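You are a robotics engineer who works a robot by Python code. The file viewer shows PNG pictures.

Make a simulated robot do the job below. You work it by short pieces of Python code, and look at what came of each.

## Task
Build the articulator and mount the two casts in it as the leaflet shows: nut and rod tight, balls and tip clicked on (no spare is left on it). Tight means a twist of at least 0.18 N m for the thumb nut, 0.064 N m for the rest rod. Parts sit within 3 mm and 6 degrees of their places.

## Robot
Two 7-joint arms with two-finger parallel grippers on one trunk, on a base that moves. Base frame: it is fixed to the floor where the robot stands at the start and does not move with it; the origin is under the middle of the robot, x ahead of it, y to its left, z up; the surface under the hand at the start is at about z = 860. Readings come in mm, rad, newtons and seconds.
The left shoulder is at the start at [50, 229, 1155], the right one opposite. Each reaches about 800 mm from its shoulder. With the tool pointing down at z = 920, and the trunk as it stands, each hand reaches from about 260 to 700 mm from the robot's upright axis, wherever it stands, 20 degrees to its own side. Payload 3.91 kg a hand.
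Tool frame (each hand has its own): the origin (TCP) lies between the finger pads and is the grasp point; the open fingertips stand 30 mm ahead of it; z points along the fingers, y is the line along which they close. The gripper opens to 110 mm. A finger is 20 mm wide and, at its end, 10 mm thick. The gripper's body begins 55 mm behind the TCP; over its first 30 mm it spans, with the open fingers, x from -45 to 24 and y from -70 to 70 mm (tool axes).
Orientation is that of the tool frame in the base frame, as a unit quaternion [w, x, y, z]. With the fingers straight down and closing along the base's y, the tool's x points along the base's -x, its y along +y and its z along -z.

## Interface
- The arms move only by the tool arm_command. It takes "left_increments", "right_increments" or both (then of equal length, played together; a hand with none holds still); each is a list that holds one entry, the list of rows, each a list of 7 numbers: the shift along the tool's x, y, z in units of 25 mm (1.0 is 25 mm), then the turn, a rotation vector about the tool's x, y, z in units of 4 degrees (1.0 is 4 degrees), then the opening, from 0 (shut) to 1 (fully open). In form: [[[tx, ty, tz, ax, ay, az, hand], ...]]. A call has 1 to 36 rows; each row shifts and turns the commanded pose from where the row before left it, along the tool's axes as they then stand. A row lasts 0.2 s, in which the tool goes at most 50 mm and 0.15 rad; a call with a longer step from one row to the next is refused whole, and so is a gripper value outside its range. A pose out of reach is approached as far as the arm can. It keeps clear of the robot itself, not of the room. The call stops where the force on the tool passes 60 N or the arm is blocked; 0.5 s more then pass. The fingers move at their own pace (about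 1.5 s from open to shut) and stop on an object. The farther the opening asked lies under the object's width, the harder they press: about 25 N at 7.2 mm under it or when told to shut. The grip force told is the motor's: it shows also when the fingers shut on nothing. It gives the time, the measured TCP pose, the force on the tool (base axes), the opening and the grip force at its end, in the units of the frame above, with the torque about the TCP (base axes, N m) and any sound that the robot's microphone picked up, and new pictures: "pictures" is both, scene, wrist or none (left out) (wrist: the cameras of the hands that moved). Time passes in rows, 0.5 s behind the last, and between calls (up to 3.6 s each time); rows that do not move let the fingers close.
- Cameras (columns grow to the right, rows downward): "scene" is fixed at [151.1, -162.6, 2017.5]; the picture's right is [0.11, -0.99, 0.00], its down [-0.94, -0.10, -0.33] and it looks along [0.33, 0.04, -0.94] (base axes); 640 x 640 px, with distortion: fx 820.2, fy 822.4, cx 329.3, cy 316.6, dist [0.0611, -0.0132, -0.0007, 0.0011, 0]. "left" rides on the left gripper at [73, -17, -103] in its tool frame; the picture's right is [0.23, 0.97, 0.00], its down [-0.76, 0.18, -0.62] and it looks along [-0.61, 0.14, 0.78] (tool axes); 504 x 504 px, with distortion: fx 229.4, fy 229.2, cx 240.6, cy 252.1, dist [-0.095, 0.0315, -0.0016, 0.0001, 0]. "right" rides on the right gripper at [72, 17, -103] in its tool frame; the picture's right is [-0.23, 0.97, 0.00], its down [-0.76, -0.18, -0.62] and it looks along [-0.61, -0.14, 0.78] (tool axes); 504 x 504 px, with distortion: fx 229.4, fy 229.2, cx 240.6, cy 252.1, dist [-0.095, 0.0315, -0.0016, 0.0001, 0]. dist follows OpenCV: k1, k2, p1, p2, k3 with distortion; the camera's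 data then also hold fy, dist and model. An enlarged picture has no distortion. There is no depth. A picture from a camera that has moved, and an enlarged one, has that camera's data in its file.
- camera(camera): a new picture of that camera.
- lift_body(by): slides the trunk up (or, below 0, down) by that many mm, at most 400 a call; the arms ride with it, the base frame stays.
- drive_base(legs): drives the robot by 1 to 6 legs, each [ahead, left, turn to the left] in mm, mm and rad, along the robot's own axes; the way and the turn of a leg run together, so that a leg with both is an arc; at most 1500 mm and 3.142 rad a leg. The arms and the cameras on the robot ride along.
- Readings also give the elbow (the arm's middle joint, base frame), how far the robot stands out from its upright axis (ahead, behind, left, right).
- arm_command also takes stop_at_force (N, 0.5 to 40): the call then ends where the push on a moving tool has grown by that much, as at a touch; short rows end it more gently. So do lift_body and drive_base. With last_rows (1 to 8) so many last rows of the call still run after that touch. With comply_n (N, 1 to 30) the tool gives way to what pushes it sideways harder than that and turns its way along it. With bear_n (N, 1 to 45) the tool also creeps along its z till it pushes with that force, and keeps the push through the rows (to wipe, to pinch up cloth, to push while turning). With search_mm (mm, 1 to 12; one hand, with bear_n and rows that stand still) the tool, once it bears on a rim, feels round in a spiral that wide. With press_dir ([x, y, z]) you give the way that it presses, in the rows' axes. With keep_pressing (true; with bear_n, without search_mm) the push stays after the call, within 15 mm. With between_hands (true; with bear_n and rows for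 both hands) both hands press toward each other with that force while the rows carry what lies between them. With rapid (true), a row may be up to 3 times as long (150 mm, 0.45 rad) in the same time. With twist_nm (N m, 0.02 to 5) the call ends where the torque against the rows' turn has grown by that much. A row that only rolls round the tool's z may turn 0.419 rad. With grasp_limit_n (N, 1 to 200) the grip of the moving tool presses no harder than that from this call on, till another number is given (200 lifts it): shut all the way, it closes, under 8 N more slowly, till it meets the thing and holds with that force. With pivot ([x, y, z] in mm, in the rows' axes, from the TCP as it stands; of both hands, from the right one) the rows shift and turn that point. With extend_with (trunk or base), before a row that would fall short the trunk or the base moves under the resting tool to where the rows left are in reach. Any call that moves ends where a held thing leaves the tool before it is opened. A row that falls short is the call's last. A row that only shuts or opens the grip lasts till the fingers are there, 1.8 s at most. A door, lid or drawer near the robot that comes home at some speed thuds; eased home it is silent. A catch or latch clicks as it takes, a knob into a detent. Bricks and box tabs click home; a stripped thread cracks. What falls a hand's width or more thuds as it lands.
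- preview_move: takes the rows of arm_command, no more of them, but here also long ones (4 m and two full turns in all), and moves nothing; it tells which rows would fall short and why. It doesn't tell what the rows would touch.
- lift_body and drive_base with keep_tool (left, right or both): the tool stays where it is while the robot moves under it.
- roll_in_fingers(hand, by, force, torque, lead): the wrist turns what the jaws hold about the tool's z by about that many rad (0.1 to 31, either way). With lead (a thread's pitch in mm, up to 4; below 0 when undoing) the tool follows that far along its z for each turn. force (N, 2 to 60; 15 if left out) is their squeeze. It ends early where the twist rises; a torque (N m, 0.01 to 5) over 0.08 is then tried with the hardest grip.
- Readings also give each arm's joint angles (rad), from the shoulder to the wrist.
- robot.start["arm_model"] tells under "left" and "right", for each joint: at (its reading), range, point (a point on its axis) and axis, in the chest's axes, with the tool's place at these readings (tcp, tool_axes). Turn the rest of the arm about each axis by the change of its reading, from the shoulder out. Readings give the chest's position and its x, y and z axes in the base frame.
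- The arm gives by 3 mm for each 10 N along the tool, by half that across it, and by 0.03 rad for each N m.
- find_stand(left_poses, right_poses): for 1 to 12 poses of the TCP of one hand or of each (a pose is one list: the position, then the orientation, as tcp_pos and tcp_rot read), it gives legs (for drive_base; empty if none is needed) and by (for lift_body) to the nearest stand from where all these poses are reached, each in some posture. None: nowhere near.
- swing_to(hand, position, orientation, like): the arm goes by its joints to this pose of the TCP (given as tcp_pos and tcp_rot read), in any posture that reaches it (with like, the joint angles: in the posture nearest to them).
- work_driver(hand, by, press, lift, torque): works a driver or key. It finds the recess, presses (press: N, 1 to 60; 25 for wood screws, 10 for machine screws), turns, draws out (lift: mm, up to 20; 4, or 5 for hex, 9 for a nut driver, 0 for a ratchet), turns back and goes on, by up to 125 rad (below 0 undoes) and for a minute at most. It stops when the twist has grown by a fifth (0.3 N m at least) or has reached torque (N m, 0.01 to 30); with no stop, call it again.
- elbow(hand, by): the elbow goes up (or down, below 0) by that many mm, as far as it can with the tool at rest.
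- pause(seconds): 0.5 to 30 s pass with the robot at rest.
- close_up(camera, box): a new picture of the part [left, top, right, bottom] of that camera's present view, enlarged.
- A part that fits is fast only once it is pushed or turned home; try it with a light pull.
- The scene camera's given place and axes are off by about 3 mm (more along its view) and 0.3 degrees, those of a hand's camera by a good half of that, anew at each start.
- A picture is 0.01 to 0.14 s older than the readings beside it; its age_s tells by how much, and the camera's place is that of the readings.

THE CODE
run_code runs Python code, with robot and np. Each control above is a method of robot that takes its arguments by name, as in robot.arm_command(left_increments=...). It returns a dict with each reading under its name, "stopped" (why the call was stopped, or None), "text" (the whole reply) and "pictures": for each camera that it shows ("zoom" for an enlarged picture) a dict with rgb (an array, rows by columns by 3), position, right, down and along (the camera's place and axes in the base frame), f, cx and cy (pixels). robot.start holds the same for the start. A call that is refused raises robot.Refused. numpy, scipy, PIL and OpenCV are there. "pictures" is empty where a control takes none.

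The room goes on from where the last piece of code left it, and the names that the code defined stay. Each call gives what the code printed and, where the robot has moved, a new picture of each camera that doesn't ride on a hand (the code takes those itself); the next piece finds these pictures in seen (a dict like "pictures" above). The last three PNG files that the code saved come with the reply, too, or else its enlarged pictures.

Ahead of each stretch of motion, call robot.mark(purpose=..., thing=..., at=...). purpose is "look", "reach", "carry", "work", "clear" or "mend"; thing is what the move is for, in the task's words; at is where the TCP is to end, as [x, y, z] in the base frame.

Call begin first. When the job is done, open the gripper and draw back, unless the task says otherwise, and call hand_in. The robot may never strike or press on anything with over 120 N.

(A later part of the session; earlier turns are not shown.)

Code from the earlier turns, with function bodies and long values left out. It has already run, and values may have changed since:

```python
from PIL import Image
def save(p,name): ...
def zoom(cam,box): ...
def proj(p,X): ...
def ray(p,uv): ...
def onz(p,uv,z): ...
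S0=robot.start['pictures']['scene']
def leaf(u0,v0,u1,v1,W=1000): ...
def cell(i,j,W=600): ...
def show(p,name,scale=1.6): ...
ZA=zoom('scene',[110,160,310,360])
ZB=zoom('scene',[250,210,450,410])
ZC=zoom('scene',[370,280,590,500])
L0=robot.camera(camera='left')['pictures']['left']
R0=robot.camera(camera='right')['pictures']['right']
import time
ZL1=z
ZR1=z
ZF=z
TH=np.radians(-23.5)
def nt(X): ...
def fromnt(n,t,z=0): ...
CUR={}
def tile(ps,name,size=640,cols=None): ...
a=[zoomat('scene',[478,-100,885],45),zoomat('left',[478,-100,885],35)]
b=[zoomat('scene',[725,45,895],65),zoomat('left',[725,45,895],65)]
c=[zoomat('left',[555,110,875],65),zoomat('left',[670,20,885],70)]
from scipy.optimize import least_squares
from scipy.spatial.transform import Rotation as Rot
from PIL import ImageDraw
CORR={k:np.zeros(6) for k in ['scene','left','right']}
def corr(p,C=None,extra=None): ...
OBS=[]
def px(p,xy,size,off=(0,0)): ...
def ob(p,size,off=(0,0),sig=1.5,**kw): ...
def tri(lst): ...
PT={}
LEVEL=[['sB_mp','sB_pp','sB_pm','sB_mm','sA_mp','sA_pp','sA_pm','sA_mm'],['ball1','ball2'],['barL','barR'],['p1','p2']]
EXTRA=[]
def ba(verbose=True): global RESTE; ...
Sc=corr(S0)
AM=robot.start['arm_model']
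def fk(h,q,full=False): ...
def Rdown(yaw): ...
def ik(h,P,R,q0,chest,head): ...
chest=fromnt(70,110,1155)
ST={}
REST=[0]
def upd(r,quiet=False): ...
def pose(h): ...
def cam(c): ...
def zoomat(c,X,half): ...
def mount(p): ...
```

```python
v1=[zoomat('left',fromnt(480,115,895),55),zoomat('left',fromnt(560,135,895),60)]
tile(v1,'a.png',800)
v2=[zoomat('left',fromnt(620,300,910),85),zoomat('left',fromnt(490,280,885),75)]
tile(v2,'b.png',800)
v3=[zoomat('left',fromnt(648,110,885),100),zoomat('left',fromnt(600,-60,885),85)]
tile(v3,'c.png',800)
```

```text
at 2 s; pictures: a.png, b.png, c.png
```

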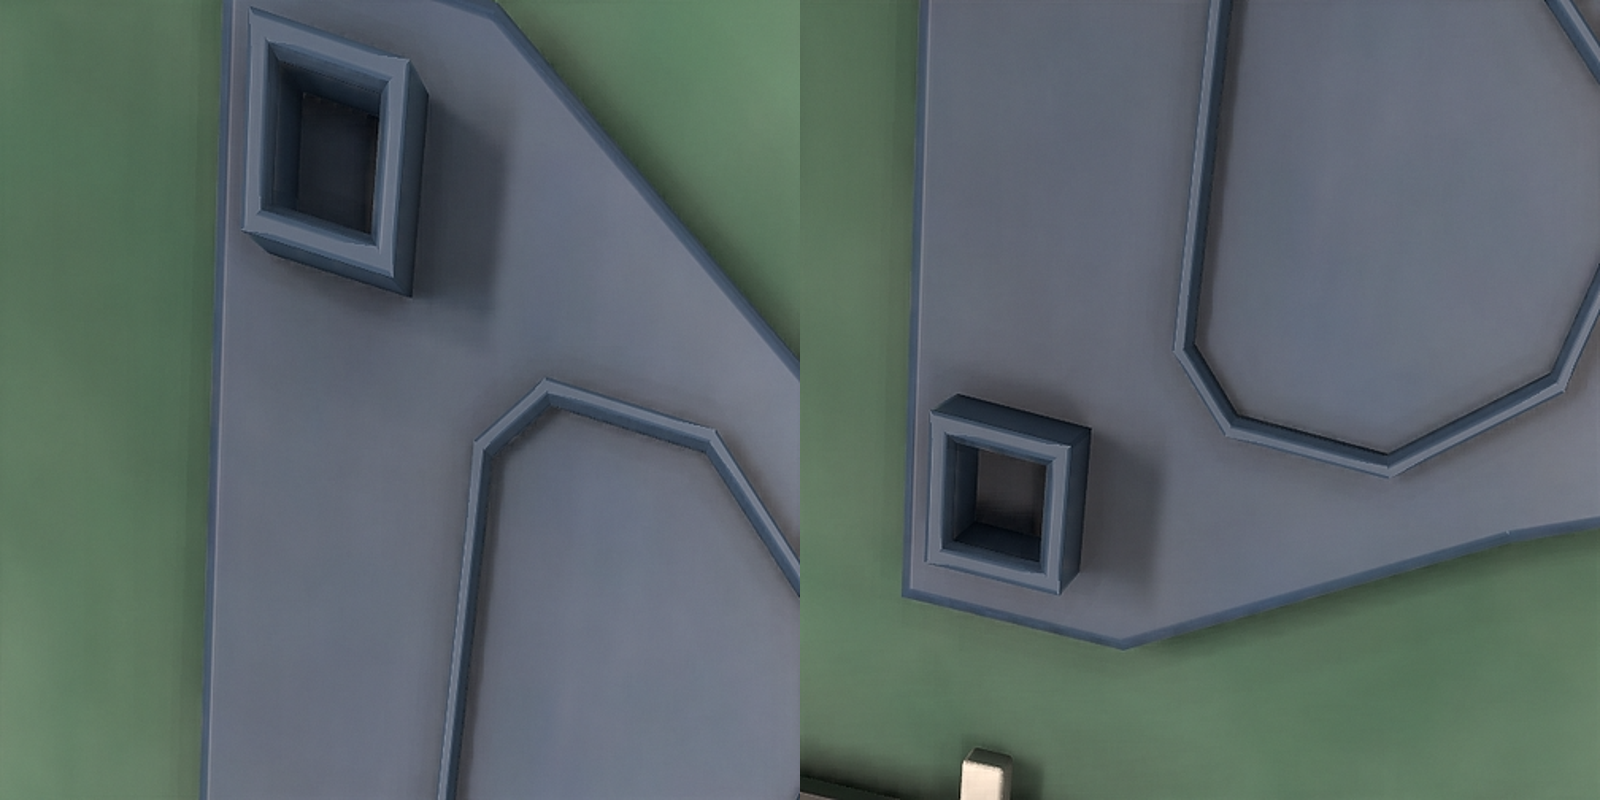

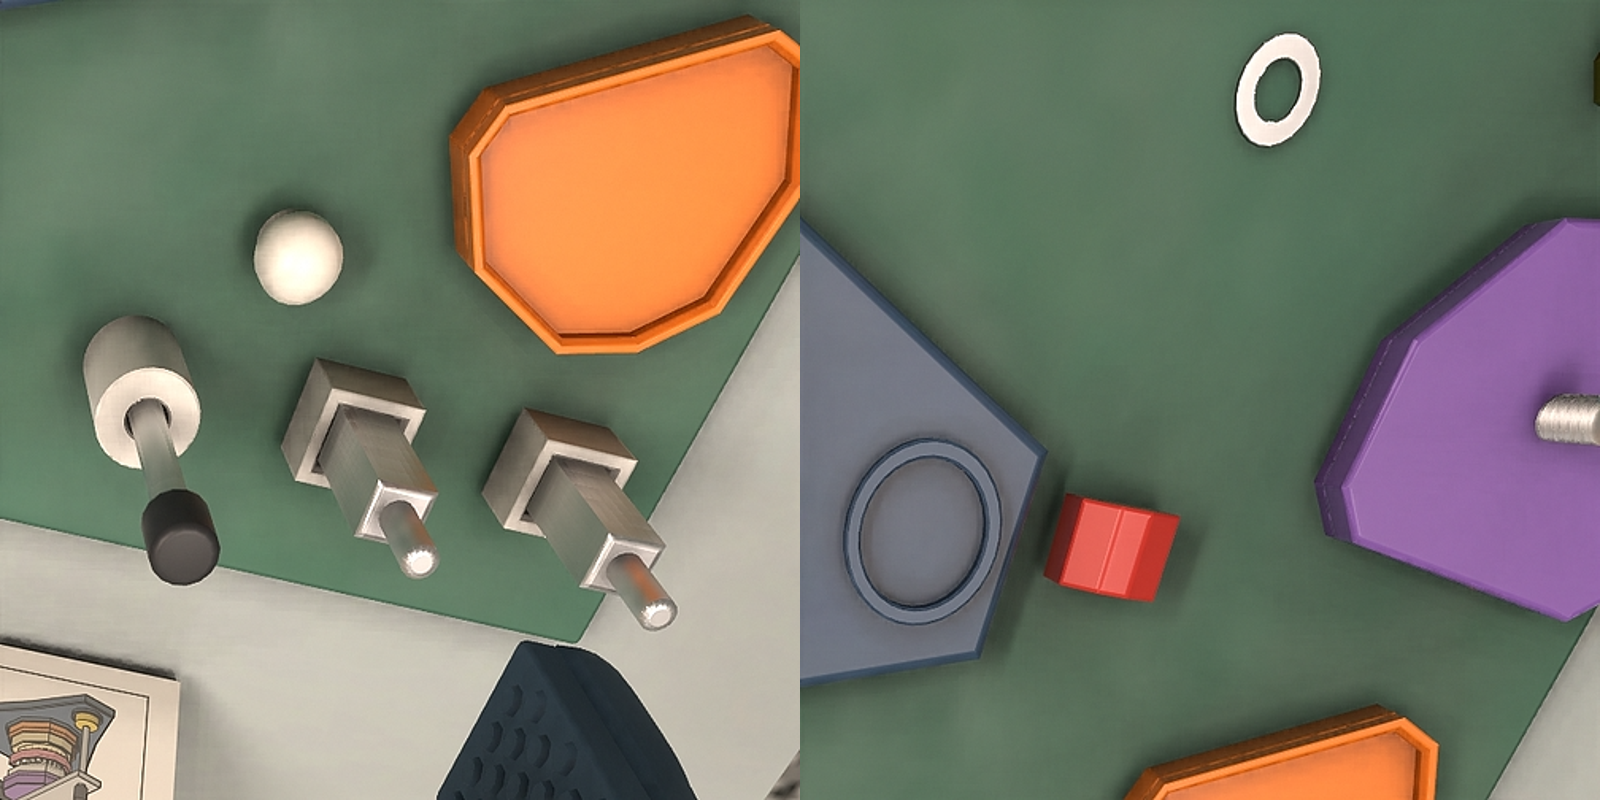

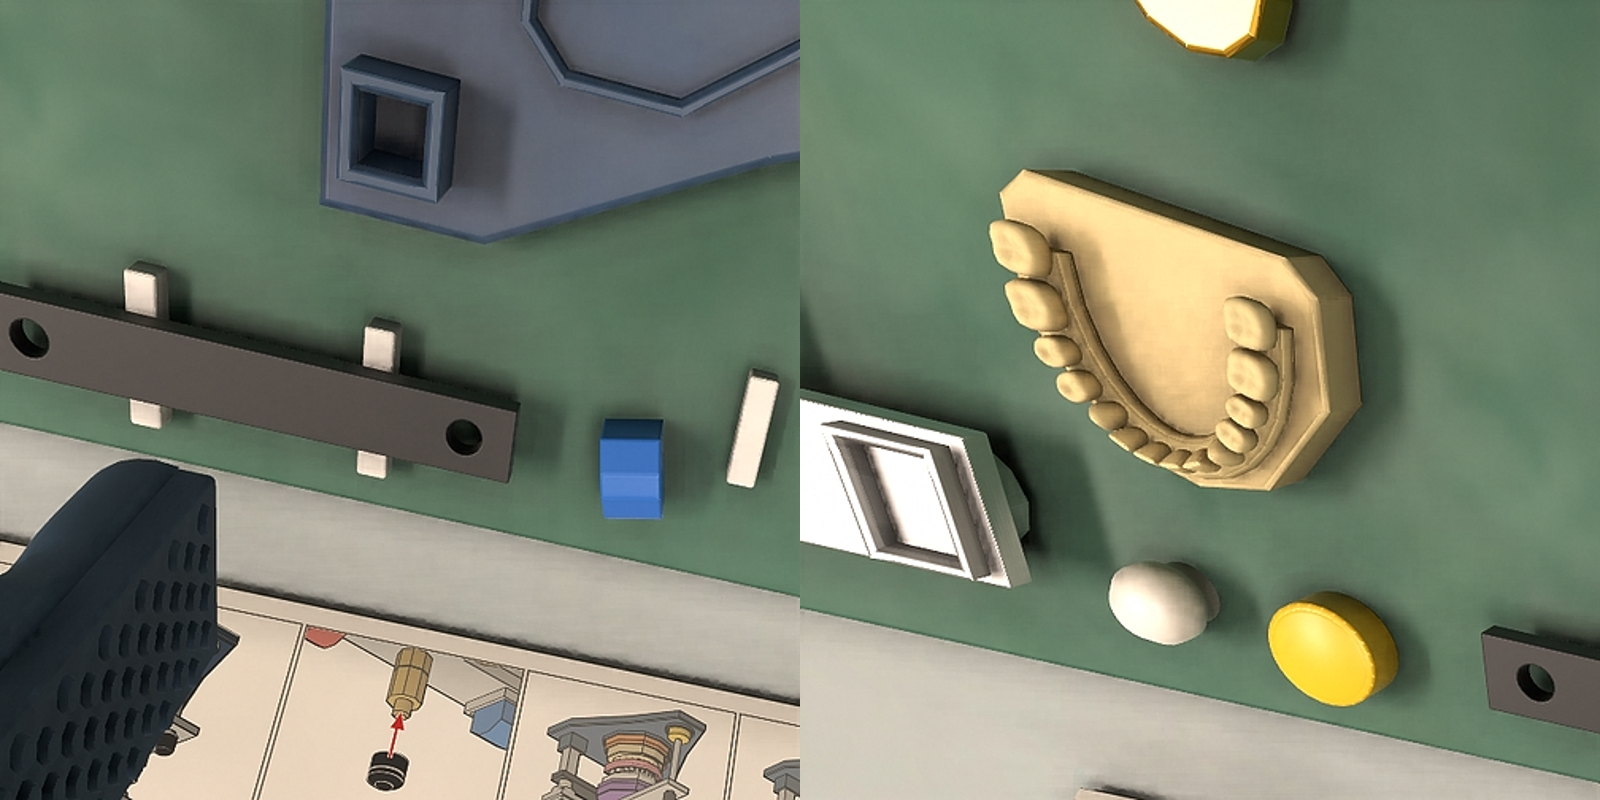

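```python
v4=[zoomat('right',fromnt(470,-135,885),105),zoomat('right',fromnt(600,-175,885),95)]
tile(v4,'a.png',800)
v5=[zoomat('scene',fromnt(460,-125,885),105),zoomat('scene',fromnt(595,-175,890),100)]
tile(v5,'b.png',800)
v6=[zoomat('scene',fromnt(530,320,885),105),zoomat('scene',fromnt(615,-55,885),65)]
tile(v6,'c.png',800)
```

```text
at 2 s; pictures: a.png, b.png, c.png
```

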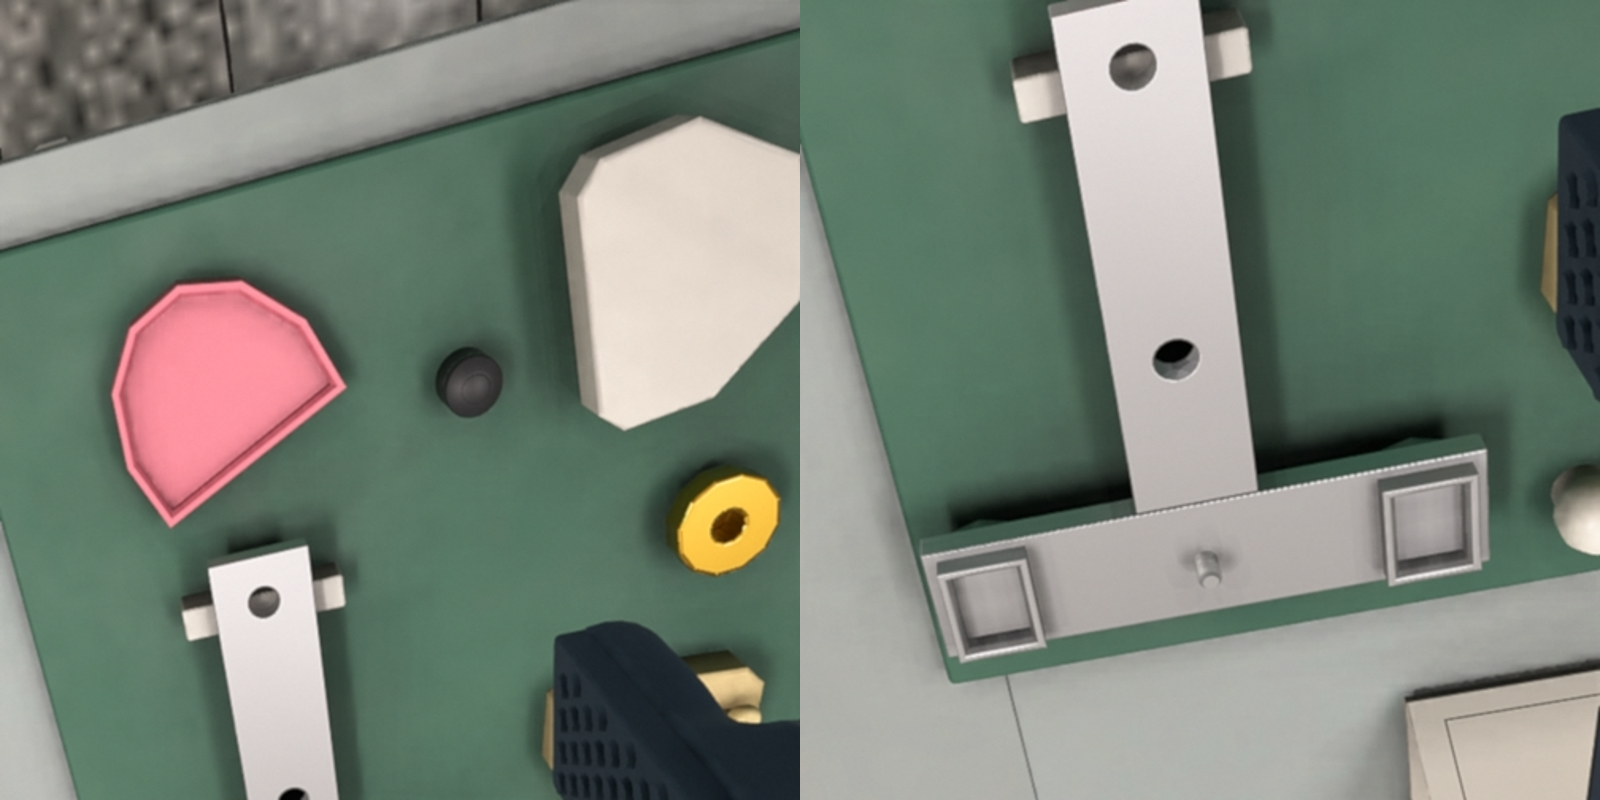

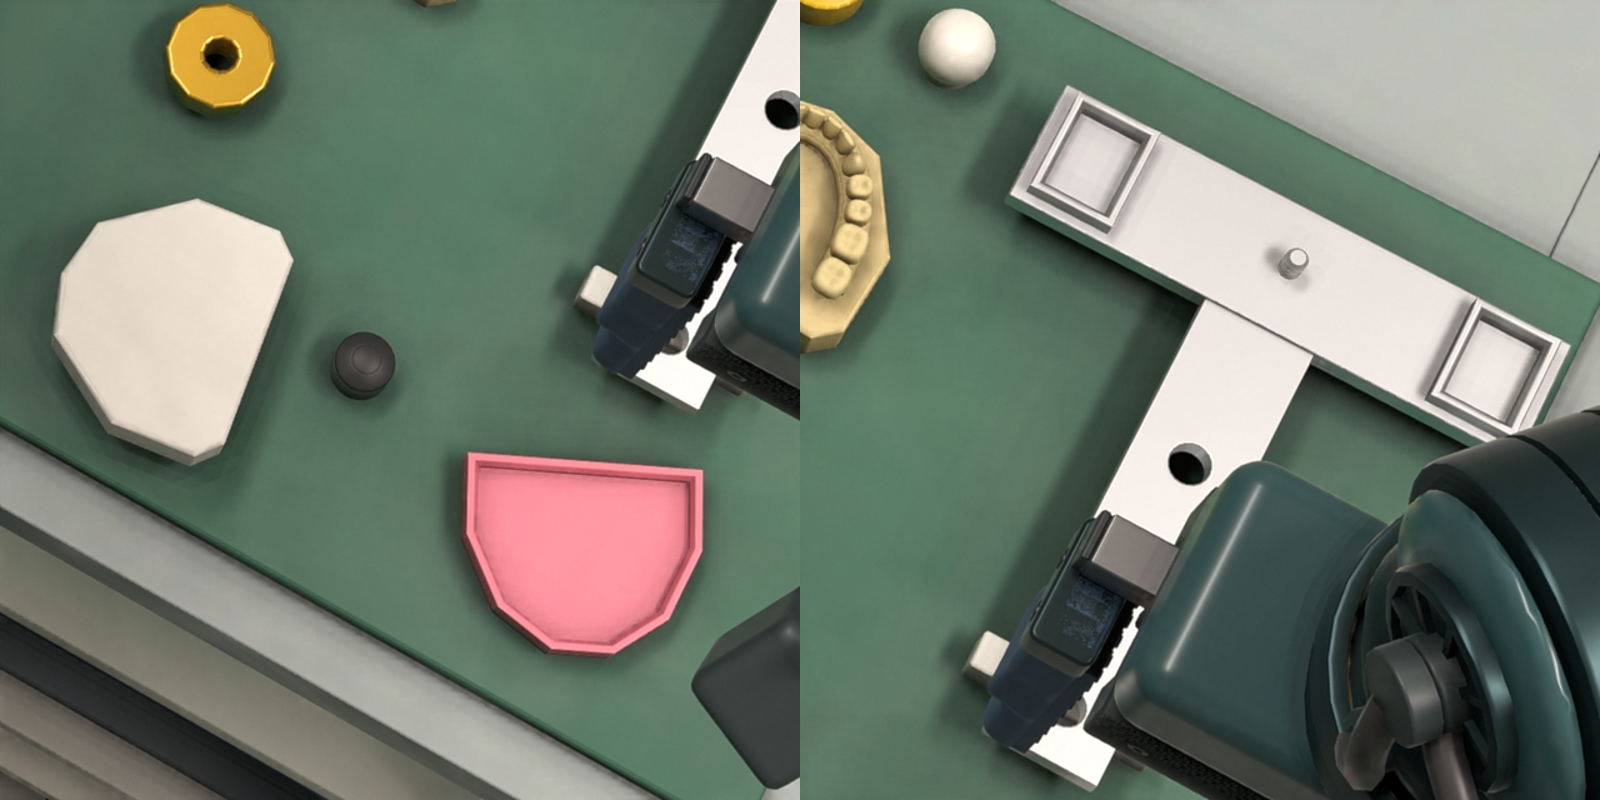

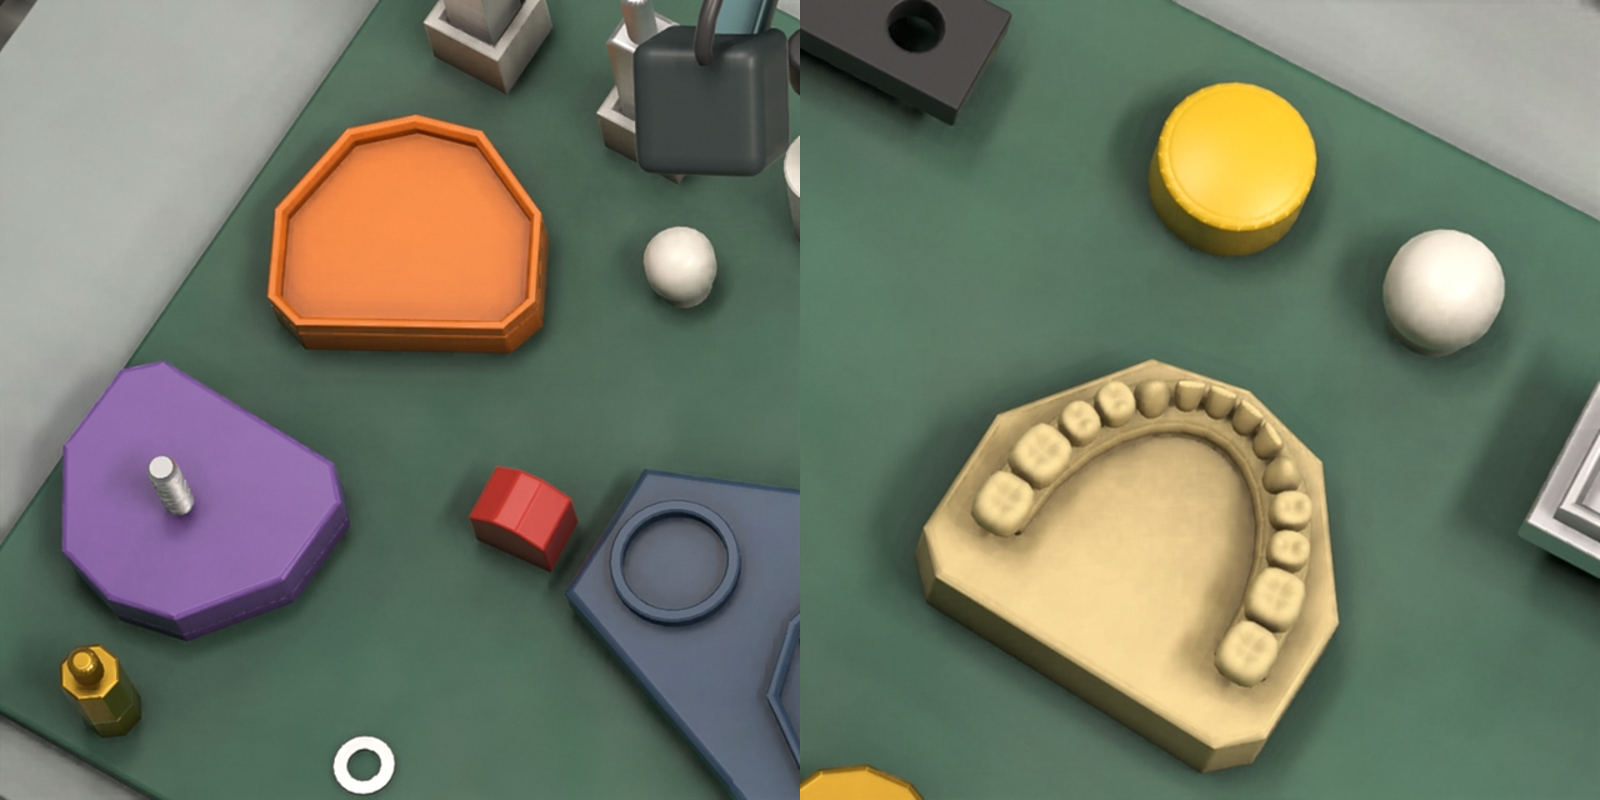

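```python
OBS[:]=[o for o in OBS if o[0] not in('upc1','Tc','pinkc')]
O=(800,0)
ob(v1[0],800,sB_mm=(249,7),sB_mp=(409,58),sB_pp=(393,278),sB_pm=(244,231),rimL4=(474,443),rimL3=(546,378),rimL2=(715,430))
ob(v1[1],800,O,sA_mm=(931,410),sA_mp=(1073,444),sA_pp=(1059,594),sA_pm=(925,563),rimR4=(1175,351),rimR3=(1227,435),rimR2=(1391,478),rimR1=(1565,391))
ob(a[0],800,rimL3=(205,163),rimL4=(328,133))
ob(v2[0],800,p2=(421,562),p1=(657,614),ball1=(298,258),pintop=(184,553),q2_mm=(381,481),q2_mp=(438,493),q2_pm=(355,537),q1_mm=(611,533),q1_mp=(665,545),q1_pm=(580,584),h2_mm=(333,386),h2_mp=(426,408),h2_pm=(300,480),h1_mm=(547,439),h1_mp=(636,460),h1_pm=(506,528),h2b_mm=(318,358),h1b_mm=(525,407),pinhold=(149,417),
   oF=(638,353),oR1=(557,354),oR2=(470,274),oR3=(468,153),oR4=(503,107),oL4=(779,29),oL1=(721,313),oR4b=(486,88),oL4b=(748,15))
ob(v2[1],800,O,washer=(1278,89),ring=(923,531),red_mm=(1082,498),red_mp=(1180,514),red_pp=(1152,602),red_pm=(1058,586),uL3=(1343,486),uL4=(1354,544),uL2=(1415,340))
ob(v3[0],800,barR=(29,338),barL=(464,437),blu_mm=(600,438),blu_mp=(662,438),blu_pp=(661,519),blu_pm=(604,519))
ob(v3[1],800,O,barR=(1535,682),ball2=(1158,603),yel=(1322,653),lL4=(1287,258),lL3=(1318,297),lL2=(1327,407),lR4=(1023,170),lR3=(1000,191),lL4b=(1320,255),T_mp=(964,437),T_pp=(1009,586))
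ob(v4[0],800,nut=(729,526),tip=(476,386),cL4=(577,195),cL3=(597,160),cL2=(701,117),cR4=(597,412),cR3=(624,430),cR2=(715,397),kR4=(346,387),kR3=(309,319),kR2=(243,280),kR1=(177,283),kL1=(129,327),kL2=(111,394),kL3=(128,471),kL4=(170,528),Tfh=(264,602),Tf_m=(208,568),Tf_p=(307,545))
ob(v4[1],800,O,Tch=(1176,359),Tfh=(1132,66),Tstud=(1211,579),T_mp=(1486,451),T_pp=(1489,560),Tr_p=(1257,490),Tr_m=(1136,513),Pp_mm=(1382,492),Pp_mp=(1478,475),Pp_pp=(1481,570),Pp_pm=(1391,585),Pm_mp=(1027,559),Pm_pp=(1046,646),Pm_pm=(961,661))
ob(v5[0],800,nut=(220,52),tip=(365,359),cL4=(221,446),cL3=(193,459),cL2=(109,423),cR2=(198,198),cR3=(280,230),cR4=(293,261),kL4=(703,470),kL3=(703,549),kL2=(669,618),kL1=(612,651),kR1=(549,650),kR2=(497,611),kR3=(466,535),kR4=(468,452))
ob(v5[1],800,O,Tch=(1189,464),Tstud=(1297,258),T_mp=(1008,194),T_pp=(1070,86),Tr_p=(1204,299),Tr_m=(1313,356),Tf_m=(1094,787),Pp_pp=(1080,92),Pp_pm=(1160,132),Pp_mm=(1109,224),Pp_mp=(1029,182),Pm_pp=(1478,299),Pm_pm=(1561,341),Pm_mp=(1429,394))
ob(v6[0],800,oF=(416,115),oL1=(345,129),oL4=(299,327),oR4=(506,331),oR3=(539,302),oR2=(542,212),oR1=(484,130),oL4b=(306,348),oR4b=(510,353),uL4=(333,461),uL3=(345,502),uL2=(287,590),uL1=(181,617),uF=(114,602),uR1=(63,552),uR2=(63,447),uL1b=(187,640),stud=(162,467),washer=(364,765),ball1=(680,264),rodtop=(82,659),ring=(676,560),red_mp=(471,513),red_pp=(497,466),red_pm=(571,502),red_mm=(546,549))
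ob(v6[1],800,O,yel=(1237,153),ball2=(1443,287),barR=(916,26),lL2=(998,414),lL3=(922,529),lL4=(932,572),lR4=(1208,745),lR3=(1257,739),lL4b=(926,601))
ob(c[0],800,uL4=(272,640),uL3=(264,576),uL2=(360,461),uL1=(537,418),uF=(637,462),uR1=(693,551),uR2=(664,713),uL1b=(530,386))
ob(ZR1,1008,kR4=(541,267),kL4=(317,333),kR3=(523,171),kR2=(468,94),kR1=(396,66),kL1=(329,90),kL2=(291,154),kL3=(287,248),Tfh=(391,458),Tch=(365,691),Tstud=(342,863),Tf_m=(340,394),Tf_p=(453,415),cR3=(786,437),cR2=(875,442),cL2=(937,153))
ob(ZA,1280,pintop=(1072,260),pinhold=(1089,392)); ob(ZB,1280,blu_mp=(479,232),blu_mm=(544,246),blu_pm=(570,168),blu_pp=(507,152))
LEVEL+= [['kL1','kL2','kL3','kL4','kR1','kR2','kR3','kR4'],['cL2','cL3','cL4','cR2','cR3','cR4'],['uL4','uL3','uL2','uL1','uF','uR1','uR2'],['oF','oL1','oL4','oR4','oR3','oR2','oR1'],['h1b_mm','h1b_mp','h2b_mm','h2b_mp','oR4b','oL4b','uL1b','lL4b']]
import io,contextlib
# pose noise of a hand camera reading is about 0.7 mm
src=None
def rep(names):
    for n in names: print(n,nt(PT[n]).round(1),PT[n][2].round(1),end=' | ')
    print()
t0=time.time(); ba(False); print(time.time()-t0, RESTE)
import itertools
for k,g in itertools.groupby(sorted(PT),key=lambda s:s[:1]): rep(list(g))
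```

```text
outlier h2_pm left left2 [-2.6 -0.5]
  outlier uL2 scene scene2 [-1.  -6.2]
  outlier uL1 scene scene2 [-2.2  1.3]
  outlier yel scene scene2 [-0.1  2.8]
scene [ 2.13 -2.39 -5.03 -1.54 -8.05  5.15] sd [2.  2.2 4.1 1.9 1.8 2. ]
left [-0.8  -1.25 -0.01 -1.14 -1.06 -0.53] sd [1.4 1.4 1.8 1.9 1.9 1.9]
right [ 0.44  0.33  0.25 -0.93 -0.34 -1.4 ] sd [1.3 1.3 1.6 2.5 2.5 2.2]
rms 0.66
26.054632902145386 {'left0': array([-0.07126728, -0.35135816,  0.21007829,  0.50377364,  0.08960484, -0.62592821]), 'left2': array([ 0.03222183,  0.27875984, -0.21029559, -0.64454333, -0.20687341,  0.55968786]), 'right0': array([ 0.20410826,  0.50996779, -0.2452062 , -1.55638578,  0.72895803,  0.2941319 ]), 'right2': array([-0.18077038, -0.48387549,  0.2526681 ,  1.36343478, -0.77464732, -0.45405952])}
Pm_mp [ 620.8 -222.4] 902.2 | Pm_pm [ 649.6 -245.3] 901.1 | Pm_pp [ 649.2 -222.9] 901.9 | Pp_mm [ 623.6 -135.2] 898.5 | Pp_mp [ 623.3 -112.9] 899.5 | Pp_pm [ 650.4 -135.5] 901.3 | Pp_pp [ 649.9 -113.6] 902.3 | 
T_mp [ 620.  -109.6] 894.3 | T_pp [ 653.1 -110.2] 894.8 | Tc [ 619.5 -109.6] 892.5 | Tch [ 578.3 -178.9] 894.7 | Tf_m [ 494.4 -193.2] 895.1 | Tf_p [ 494.6 -163.8] 894.8 | Tfh [ 508.7 -178.6] 894.0 | Tr_m [ 618.3 -194.1] 895.2 | Tr_p [ 618.7 -164.4] 894.8 | Tstud [ 636.1 -179.3] 903.9 | 
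ball1 [600.  275.6] 885.9 | ball2 [652.4 -80.8] 885.8 | barL [649.8 124.4] 890.9 | barR [649.2  14.8] 890.9 | blu_mm [642.9 159.3] 890.7 | blu_mp [640.3 175.4] 886.9 | blu_pm [664.1 163.9] 890.3 | blu_pp [661.  179.2] 889.4 | 
cL2 [415.6 -61.9] 901.7 | cL3 [418.4 -85.4] 901.6 | cL4 [424.6 -90. ] 901.6 | cR2 [479.1 -53.9] 901.8 | cR3 [482.1 -77. ] 901.7 | cR4 [476.1 -83.9] 901.7 | 
h1_mm [624.7 346.6] 892.9 | h1_mp [625.2 370.6] 892.1 | h1_pm [647.6 346.5] 893.8 | h1b_mm [624.5 346.6] 874.0 | h1b_mp [624.4 370.3] 874.0 | h2_mm [624.8 292.6] 891.3 | h2_mp [624.2 315.4] 893.1 | h2_pm [647.5 292. ] 893.3 | h2b_mm [624.1 291.9] 874.0 | h2b_mp [624.  315.3] 874.1 | 
kL1 [ 430.2 -202.5] 883.9 | kL2 [ 444.9 -211. ] 883.9 | kL3 [ 465.4 -210.9] 883.9 | kL4 [ 483.9 -202.1] 883.9 | kR1 [ 422.8 -187.8] 883.8 | kR2 [ 425.4 -170.9] 883.9 | kR3 [ 438.5 -155.2] 883.9 | kR4 [ 458.  -146.8] 883.9 | 
lL2 [595.9 -27.6] 889.8 | lL3 [573.4 -25.8] 888.5 | lL4 [567.3 -30.5] 889.6 | lL4b [567.4 -31.3] 874.2 | lR3 [568.2 -88.4] 889.4 | lR4 [563.3 -82.1] 889.9 | 
nut [520.5 -40.9] 887.9 | 
oF [601.8 359.2] 889.0 | oL1 [589.2 373.3] 888.9 | oL4 [534.1 353.4] 889.0 | oL4b [534.2 353.6] 874.0 | oR1 [606.5 340.9] 889.0 | oR2 [593.9 313.9] 888.9 | oR3 [570.6 301.7] 889.0 | oR4 [560.2 304.9] 888.9 | oR4b [559.7 305.5] 874.0 | 
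p1 [636.4 358.2] 952.9 | p2 [635.8 303.3] 952.9 | pinhold [636.8 250.1] 903.4 | pinkc [ 459.  -146.4] 874.5 | pintop [638.6 250.7] 966.4 | 
q1_mm [629.3 351.7] 930.1 | q1_mp [629.3 365. ] 930.6 | q1_pm [642.8 351.3] 930.3 | q2_mm [629.2 297.1] 929.7 | q2_mp [629.  310.4] 930.5 | q2_pm [643.2 296.8] 929.5 | 
r1 [505.5 191.5] 889.7 | r2 [487.4 138. ] 889.0 | r3 [554.1 128.7] 889.5 | red_mm [511.7 262.1] 891.5 | red_mp [509.7 282.8] 895.4 | red_pm [528.2 265.6] 884.1 | red_pp [526.1 286.3] 888.4 | rimL3 [486.8 138. ] 891.3 | rimL4 [497.  127.8] 890.3 | ring [525.  231.2] 891.8 | rodtop [422.7 339.8] 917.7 | 
sA_mm [569.1  92.9] 906.1 | sA_mp [568.9 115.2] 906.1 | sA_pm [591.6  92.7] 906.1 | sA_pp [591.4 114.8] 906.1 | sB_mm [459.7  92.8] 906.1 | sB_mp [459.5 115.1] 906.2 | sB_pm [482.   92.8] 906.1 | sB_pp [481.9 115.3] 905.9 | sBb_mm [459.6  92.8] 886.6 | sBb_mp [459.5 115.3] 886.7 | stud [476.4 351.9] 915.6 | 
tip [ 465.6 -112.2] 887.3 | 
uF [445.  353.7] 888.8 | uL1 [449.5 335.9] 888.8 | uL1b [449. 336.] 874.1 | uL2 [472.  317.3] 888.8 | uL3 [497.5 316.2] 888.9 | uL4 [506.2 324.4] 888.8 | uR1 [450.5 371.9] 888.8 | uR2 [475.4 388.4] 888.8 | upc1 [476.9 -83.5] 892.4 | 
washer [442.6 277. ] 874.1 | 
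yel [656.1 -41.4] 886.4 |
at 2 s; pictures: none, as the robot has not moved
```

```python
def draw(p,size,pts=(),lines=(),cp=None,col=(255,0,0)):
    im=Image.fromarray(p['rgb']).resize((size,size),Image.BICUBIC); d=ImageDraw.Draw(im); s=size/p['rgb'].shape[0]; q=cp or corr(p)
    for X in pts:
        u,v=(proj(q,X)[0]+0.5)*s-0.5; d.line([u-7,v,u-2,v],fill=col);d.line([u+2,v,u+7,v],fill=col);d.line([u,v-7,u,v-2],fill=col);d.line([u,v+2,u,v+7],fill=col)
    for L in lines:
        uv=(proj(q,L)+0.5)*s-0.5; d.line([tuple(x) for x in uv],fill=col,width=1)
    return np.array(im)
FV={}; ims=[]
for h in ['left','right']:
    P,R=pose(h)
    for sgn in(-1,1):
        z=zoomat(h,P+R@[0,55*sgn,22],24); FV[h,sgn]=z
        ims.append(draw(z,600,pts=[P+R@[x,55*sgn,zz] for x in(-10,10) for zz in (30,20,10)]))
tile(ims,'a.png',600,2)
```

```text
at 2 s; pictures: a.png
```

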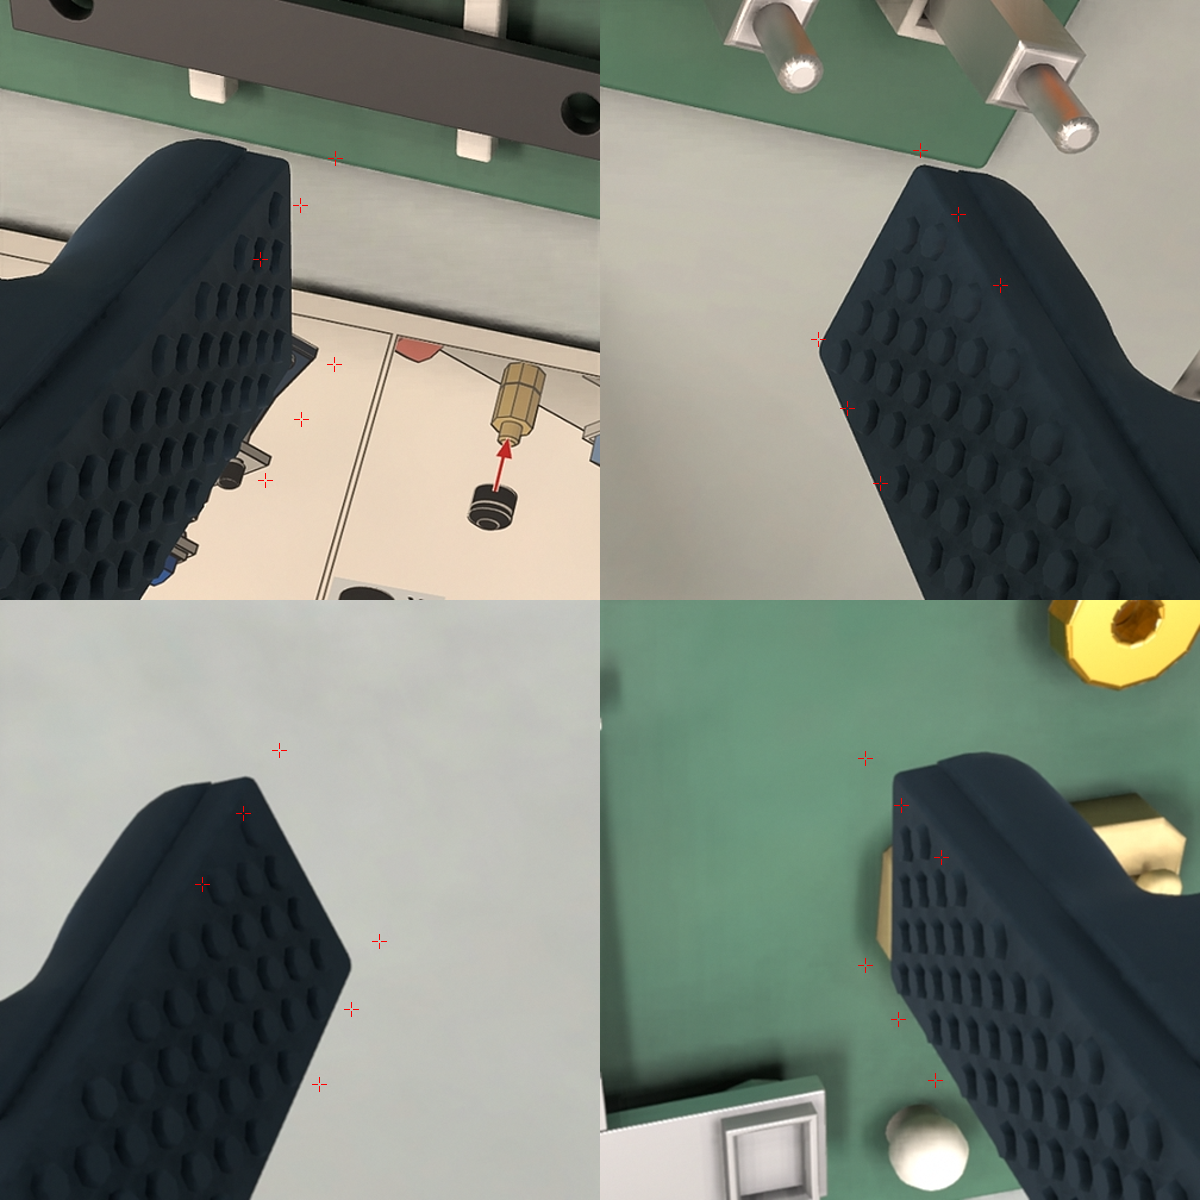

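```python
FC={('left',-1):[(290,161),(293,360)],('left',1):[(921-600,163),(818-600,349)],('right',-1):[(251,775-600),(352,965-600)],('right',1):[(893-600,773-600),(891-600,976-600)]}
MNT={}
for h,P0 in [('left',L0),('right',R0)]:
    Rs=[]
    for p in [P0,CUR[h]]:
        q=corr(p); Rs.append(p['tool'][1].T@np.stack([q['right'],q['down'],q['along']],1))
        print(h,'cam in tool',(p['tool'][1].T@(q['position']-p['tool'][0])).round(1))
    Rm=Rot.from_matrix(Rs).mean().as_matrix()
    def f(x):
        res=[]
        for sgn in(-1,1):
            z=dict(FV[h,sgn]); z['position']=x[:3]; z['right'],z['down'],z['along']=Rm.T
            uv=proj(z,[[x[3],55*sgn,30],[-x[3],55*sgn,30]])
            res.append((uv-[px(z,c_,600) for c_ in FC[h,sgn]]).ravel())
        return np.concatenate(res)
    s=least_squares(f,[72,0,-103,10]); print(h,s.x.round(2),s.fun.round(1)); MNT[h]=[s.x[:3],Rm]; print(Rm.T.round(4))
```

```text
left cam in tool [  70.9  -17.2 -103.9]
left cam in tool [  71.   -18.8 -102.3]
left [ 69.28 -16.33 -97.39   9.46] [ 0.  -0.1 -0.5  2.4 -1.  -0.4  1.5 -1.8]
[[ 0.2271  0.9739  0.0011]
 [-0.7606  0.1781 -0.6243]
 [-0.6082  0.1409  0.7812]]
right cam in tool [  71.7   17.  -103.1]
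right cam in tool [  71.6   17.2 -105.1]
right [ 69.43  16.84 -98.55   9.49] [-0.   0.4 -0.2 -1.5  0.1 -0.4  0.1  1.5]
[[-0.2251  0.9743  0.0008]
 [-0.7618 -0.1755 -0.6236]
 [-0.6074 -0.141   0.7818]]
at 2 s; pictures: none, as the robot has not moved
```

```python
for h,zz in [('left',-103.3),('right',-103.5)]:
    tip=np.array([0,0,30.]); v=MNT[h][0]-tip; MNT[h][0]=tip+v*(zz-30)/v[2]; print(MNT[h][0])
from scipy.spatial.transform import Slerp
def Rpsi(psi): return Rdown(psi-23.5)
def psi_of(R): return (np.degrees(np.arctan2(-R[1,0],-R[0,0]))+23.5+180)%360-180
def ntz(P): return np.r_[nt(P),P[2]]
def est(h):
    "tool pose from the camera's reading and the tool's reading"
    P,R=pose(h); p=CUR[h]
    if p.get('rest')!=h+str(REST[0]): return P,R
    q=corr(p); Rc=np.stack([q['right'],q['down'],q['along']],1); R2=Rc@MNT[h][1].T
    Ra=Rot.from_matrix([R,R2]).mean().as_matrix()
    return (P+(p['position']-Ra@GIV[h]))/2,Ra
GIV={'left':np.array([70.2,-17.0,-103.9]),'right':np.array([72.2,16.75,-104.1])}
CMD={}; OPEN={'left':1.0,'right':1.0}
for h in ['left','right']:
    P,R=est(h); CMD[h]=[P,Rpsi(psi_of(R))]; print(h,ntz(P).round(1),psi_of(R),R[:,2].round(4))
def path(h,wps,v=42,w=0.14,blend=25,ease=True,n=None):
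    "wps: list of (P,R or None,opening mm or None); returns list of (P,R,open)"
    Ps=[CMD[h][0]]; Rs=[CMD[h][1]]; Os=[OPEN[h]]
    for wp in wps:
        Ps.append(np.array(wp[0],float)); Rs.append(Rs[-1] if len(wp)<2 or wp[1] is None else wp[1]); Os.append(Os[-1] if len(wp)<3 or wp[2] is None else wp[2]/110)
    Ps=np.array(Ps); K=len(Ps)-1
    ang=[np.linalg.norm(Rot.from_matrix(Rs[i].T@Rs[i+1]).as_rotvec()) for i in range(K)]
    L=np.linalg.norm(np.diff(Ps,axis=0),axis=1)
    u=np.linspace(0,K,K*200+1); D=np.stack([np.interp(u,np.arange(K+1),Ps[:,j]) for j in range(3)],1)
    for i in range(1,K):
        b=min(blend,L[i-1]*.49,L[i]*.49)
        if b<0.5: continue
        u0=i-b/L[i-1]; u1=i+b/L[i]; A=Ps[i]+(Ps[i-1]-Ps[i])*b/L[i-1]; B=Ps[i]+(Ps[i+1]-Ps[i])*b/L[i]
        m=(u>=u0)&(u<=u1); s=np.interp(u[m],[u0,i,u1],[0,.5,1])[:,None]; D[m]=(1-s)**2*A+2*s*(1-s)*Ps[i]+s*s*B
    da=np.repeat(np.array(ang)/200,200); dl=np.linalg.norm(np.diff(D,axis=0),axis=1)
    cst=np.r_[0,np.cumsum(np.maximum(np.maximum(dl/v,da/w),1e-6))]; T=cst[-1]
    N=n or max(1,int(np.ceil(T+(1.6 if ease else 0))))
    wgt=np.ones(N)
    if ease and N>=2: wgt[0]=.55; wgt[-1]=.35
    if ease and N>=4: wgt[-2]=.75; wgt[1]=.95
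    s=np.cumsum(wgt)/wgt.sum()*T; uu=np.interp(s,cst,u); uu[-1]=K
    sl=Slerp(np.arange(K+1),Rot.from_matrix(Rs))
    return [(np.array([np.interp(x,u,D[:,j]) for j in range(3)]),sl(x).as_matrix(),Os[min(K,int(np.ceil(x-1e-9)))]) for x in uu]
def torows(h,pl):
    P,R=CMD[h]; rows=[]
    for P2,R2,o in pl:
        rows.append([*map(float,R.T@(P2-P)/25),*map(float,np.degrees(Rot.from_matrix(R.T@R2).as_rotvec())/4),float(np.clip(o,0,1))]); P,R=P2,R2
    return rows
def status(h):
    P,R=pose(h); print(f"  {h}: ntz {ntz(P).round(1)} psi {psi_of(R):.1f} cmd-err {ntz(P-CMD[h][0]).round(1)} rot-err {np.degrees(Rot.from_matrix(R@CMD[h][1].T).as_rotvec()).round(2)} F(ntz) {ntz(np.array(ST[h+'_ft_force'])).round(1)} T {ST[h+'_torque']} open {ST[h+'_opening']} grip {ST[h+'_grasp_force']} q {np.round(ST[h+'_joint angles'],2)}")
KNOWN=('time','left_','right_','trunk','robot x','stands out','chest')
def extra(r):
    for l in r['text'].split('\n'):
        if not l.startswith(KNOWN) or 'mean' in l: print('  >>',l)
def run(pls,**kw):
    N=max(len(p) for p in pls.values()); args={}
    for h,pl in pls.items():
        pl=pl+[pl[-1]]*(N-len(pl)); args[h+'_increments']=[torows(h,pl)]
    r=upd(robot.arm_command(**args,**kw),True)
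    print('rows',N,'t',r['time'],'stopped',r['stopped']); extra(r)
    for h,pl in pls.items():
        if r['stopped'] or 'bear_n' in kw or 'comply_n' in kw:
            P,R=pose(h); CMD[h]=[P,R]
        else: CMD[h]=[pl[-1][0],pl[-1][1]]
        OPEN[h]=pl[-1][2]; status(h)
    return r
def go(h,wps,hold=0,v=42,w=0.14,blend=25,ease=True,n=None,**kw):
    pl=path(h,wps,v,w,blend,ease,n); return run({h:pl+[pl[-1]]*hold},**kw)
def grip(h,mm,**kw): return run({h:[(CMD[h][0],CMD[h][1],mm/110)]},**kw)
def mark(purpose,thing,P): robot.mark(purpose=purpose,thing=thing,at=[float(x) for x in np.round(P,1)])
def toolcam(p):
    "picture p with its pose in base frame, from the commanded-frame tool pose stored with it"
    P,R=p['T']; q=dict(p); q['position']=P+R@MNT[p['cam']][0]; q['right'],q['down'],q['along']=(R@MNT[p['cam']][1]).T; return q
TOOL={}
def look(h):
    cam(h); TOOL[h]=est(h); print('  est',ntz(TOOL[h][0]).round(1),'psi',round(psi_of(TOOL[h][1]),2),'z-axis',ntz(TOOL[h][1][:,2]).round(4),'est-cmd',ntz(TOOL[h][0]-CMD[h][0]).round(1),'cam-tcp',(ntz(TOOL[h][0]-pose(h)[0])*2).round(1))
def hz(h,X,half):
    z=zoomat(h,X,half); z['T']=TOOL[h]; return z
def hit(p,xy,z,size=800,off=(0,0)):
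    q=toolcam(p) if 'T' in p else corr(p)
    return onz(q,[px(p,c_,size,off) for c_ in np.atleast_2d(xy)],z)
def sq(n,t,z,a,b=None,yaw=0):
    b=b or a; c,s=np.cos(np.radians(yaw)),np.sin(np.radians(yaw))
    return np.array([fromnt(n+c*i*a/2-s*j*b/2,t+s*i*a/2+c*j*b/2,z) for i,j in [(-1,-1),(-1,1),(1,1),(1,-1),(-1,-1)]])
def circ(n,t,z,d): return np.array([fromnt(n+d/2*np.cos(x),t+d/2*np.sin(x),z) for x in np.linspace(0,2*np.pi,41)])
def ov(p,size=800,pts=(),lines=(),col=(255,0,0)): return draw(p,size,pts,lines,toolcam(p) if 'T' in p else None,col)
H=fromnt(636,303.5,998)
mark('reach','post',fromnt(636,303.5,938))
go('left',[(H+[0,0,50],Rpsi(0),34),(H,None,34)])
look('left')
z1=hz('left',fromnt(636,303.5,935),38); z2=hz('left',fromnt(520,140,895),80)
tile([ov(z1,lines=[sq(636,303.5,930,14),circ(636,303.5,953,5),sq(636,303.6,893,23.5)]),z2],'a.png',800)
```

```text
[  72.49270513  -17.08417885 -103.3       ]
[  72.10289696   17.48400639 -103.5       ]
left [ 580.3  187.  1142.9] -0.24060025524673279 [-0.0004 -0.0014 -1.    ]
right [ 446.9 -213.5 1141.4] -0.3232672911834982 [ 0.0011 -0.0002 -1.    ]
rows 7 t 3.7 stopped None
  >> left joints allow a turn about the tool's z of: [0.524, -5.411]
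  left: ntz [637.7 305.3 996.2] psi -0.3 cmd-err [ 1.7  1.8 -1.8] rot-err [ 0.    0.   -0.29] F(ntz) [0.3 0.  0.1] T [-0.01, -0.01, -0.03] open 33.8 grip 0.0 q [ 1.71  0.57 -1.7   1.29 -1.44  1.55 -2.43]
  est [637.3 304.3 996.9] psi -0.32 z-axis [ 0.     -0.0006 -1.    ] est-cmd [ 1.3  0.8 -1.1] cam-tcp [-0.7 -2.   1.5]
at 4 s; pictures: scene, a.png
```

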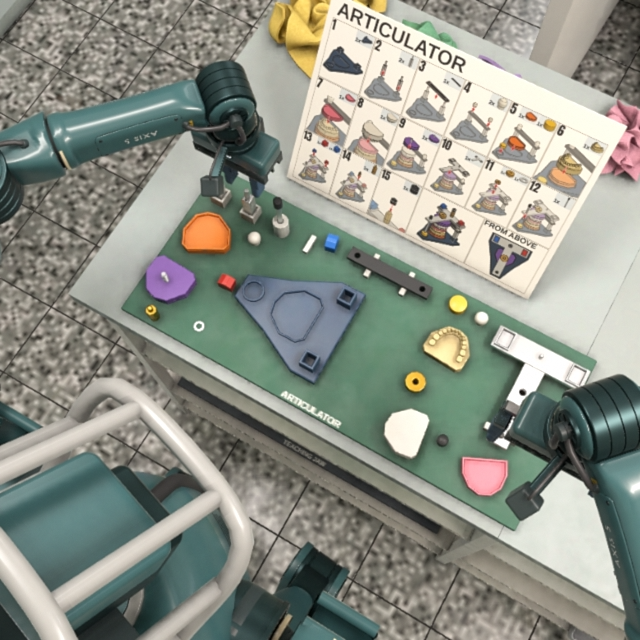

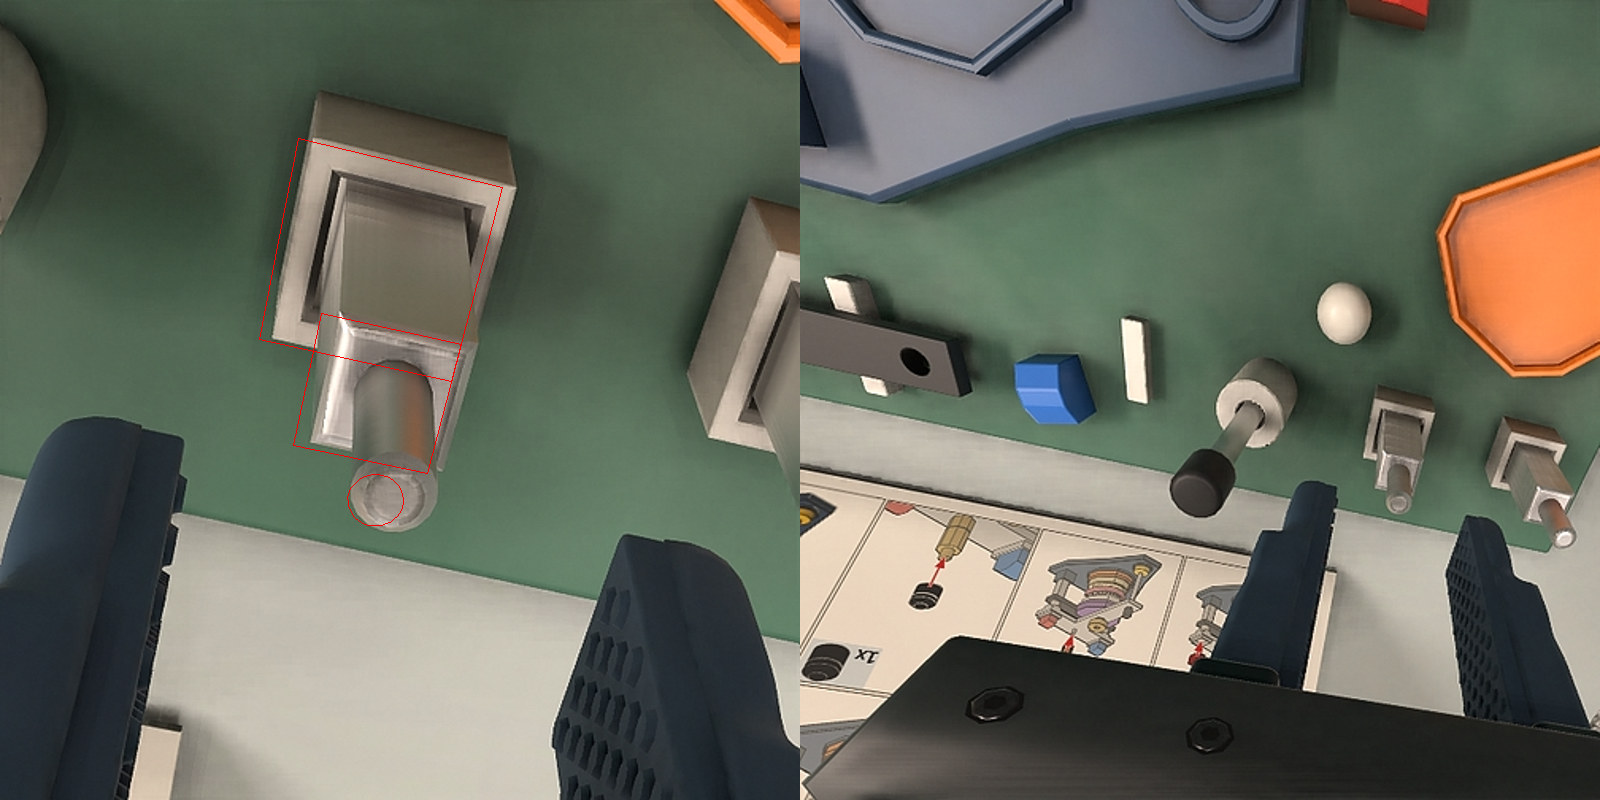

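```python
A=hit(z1,[(340,312),(479,344),(442,470),(311,443)],930); print(nt(A).round(1),nt(A.mean(0)).round(1))
print(nt(hit(z1,(393,497),953)).round(1), nt(hit(z1,[(311,140),(516,188),(272,339)],893)).round(1))
def aim(h,X): 
    "commanded position that brings the real tool to X (X in the frame of the last look)"
    return np.array(X,float)+(LOOKCMD[h]-TOOL[h][0])
LOOKCMD={'left':CMD['left'][0].copy()}
_look=look
def look(h):
    _look(h); LOOKCMD[h]=CMD[h][0].copy()
G=A.mean(0); G[2]=938
mark('reach','post',G)
go('left',[(aim('left',G),Rpsi(0.2),34)],v=30)
grip('left',0)
look('left')
P,R=TOOL['left']
z1=hz('left',P+R@[0,0,15],38); tile([ov(z1,lines=[sq(*nt(P),930,14)],pts=[P+[0,0,15]])],'a.png',800)
```

```text
[[628.5 298.2]
 [628.6 312.1]
 [642.3 311.8]
 [642.4 298.2]] [635.4 305.1]
[635.3 304.9] [[624.1 293.3]
 [624.  316.9]
 [647.3 293.3]]
rows 4 t 4.8 stopped None
  >> left joints allow a turn about the tool's z of: [0.524, -5.411]
  left: ntz [636.3 305.  941.4] psi 0.2 cmd-err [2.1 0.7 2.3] rot-err [ 0.11 -0.02 -0.02] F(ntz) [-0.4 -0.7  0.4] T [-0.01, 0.0, -0.01] open 33.8 grip 0.0 q [ 1.64  0.57 -1.76  1.3  -1.47  1.44 -2.41]
rows 1 t 5.5 stopped None
  >> left_mean force: [0.32, -0.18, 0.25]
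  >> right_mean force: [-0.11, 0.2, -0.12]
  >> left joints allow a turn about the tool's z of: [0.524, -5.411]
  left: ntz [636.2 305.3 941.3] psi 0.2 cmd-err [2.1 1.  2.2] rot-err [ 0.11 -0.02 -0.02] F(ntz) [ 0.2  0.8 -0.1] T [0.03, -0.01, 0.03] open 13.0 grip 24.7 q [ 1.64  0.57 -1.76  1.3  -1.48  1.44 -2.41]
  est [635.  305.3 940.3] psi 0.18 z-axis [-0.0001  0.0009 -1.    ] est-cmd [0.8 1.  1.2] cam-tcp [-2.5  0.  -2.1]
at 6 s; pictures: scene, a.png
```

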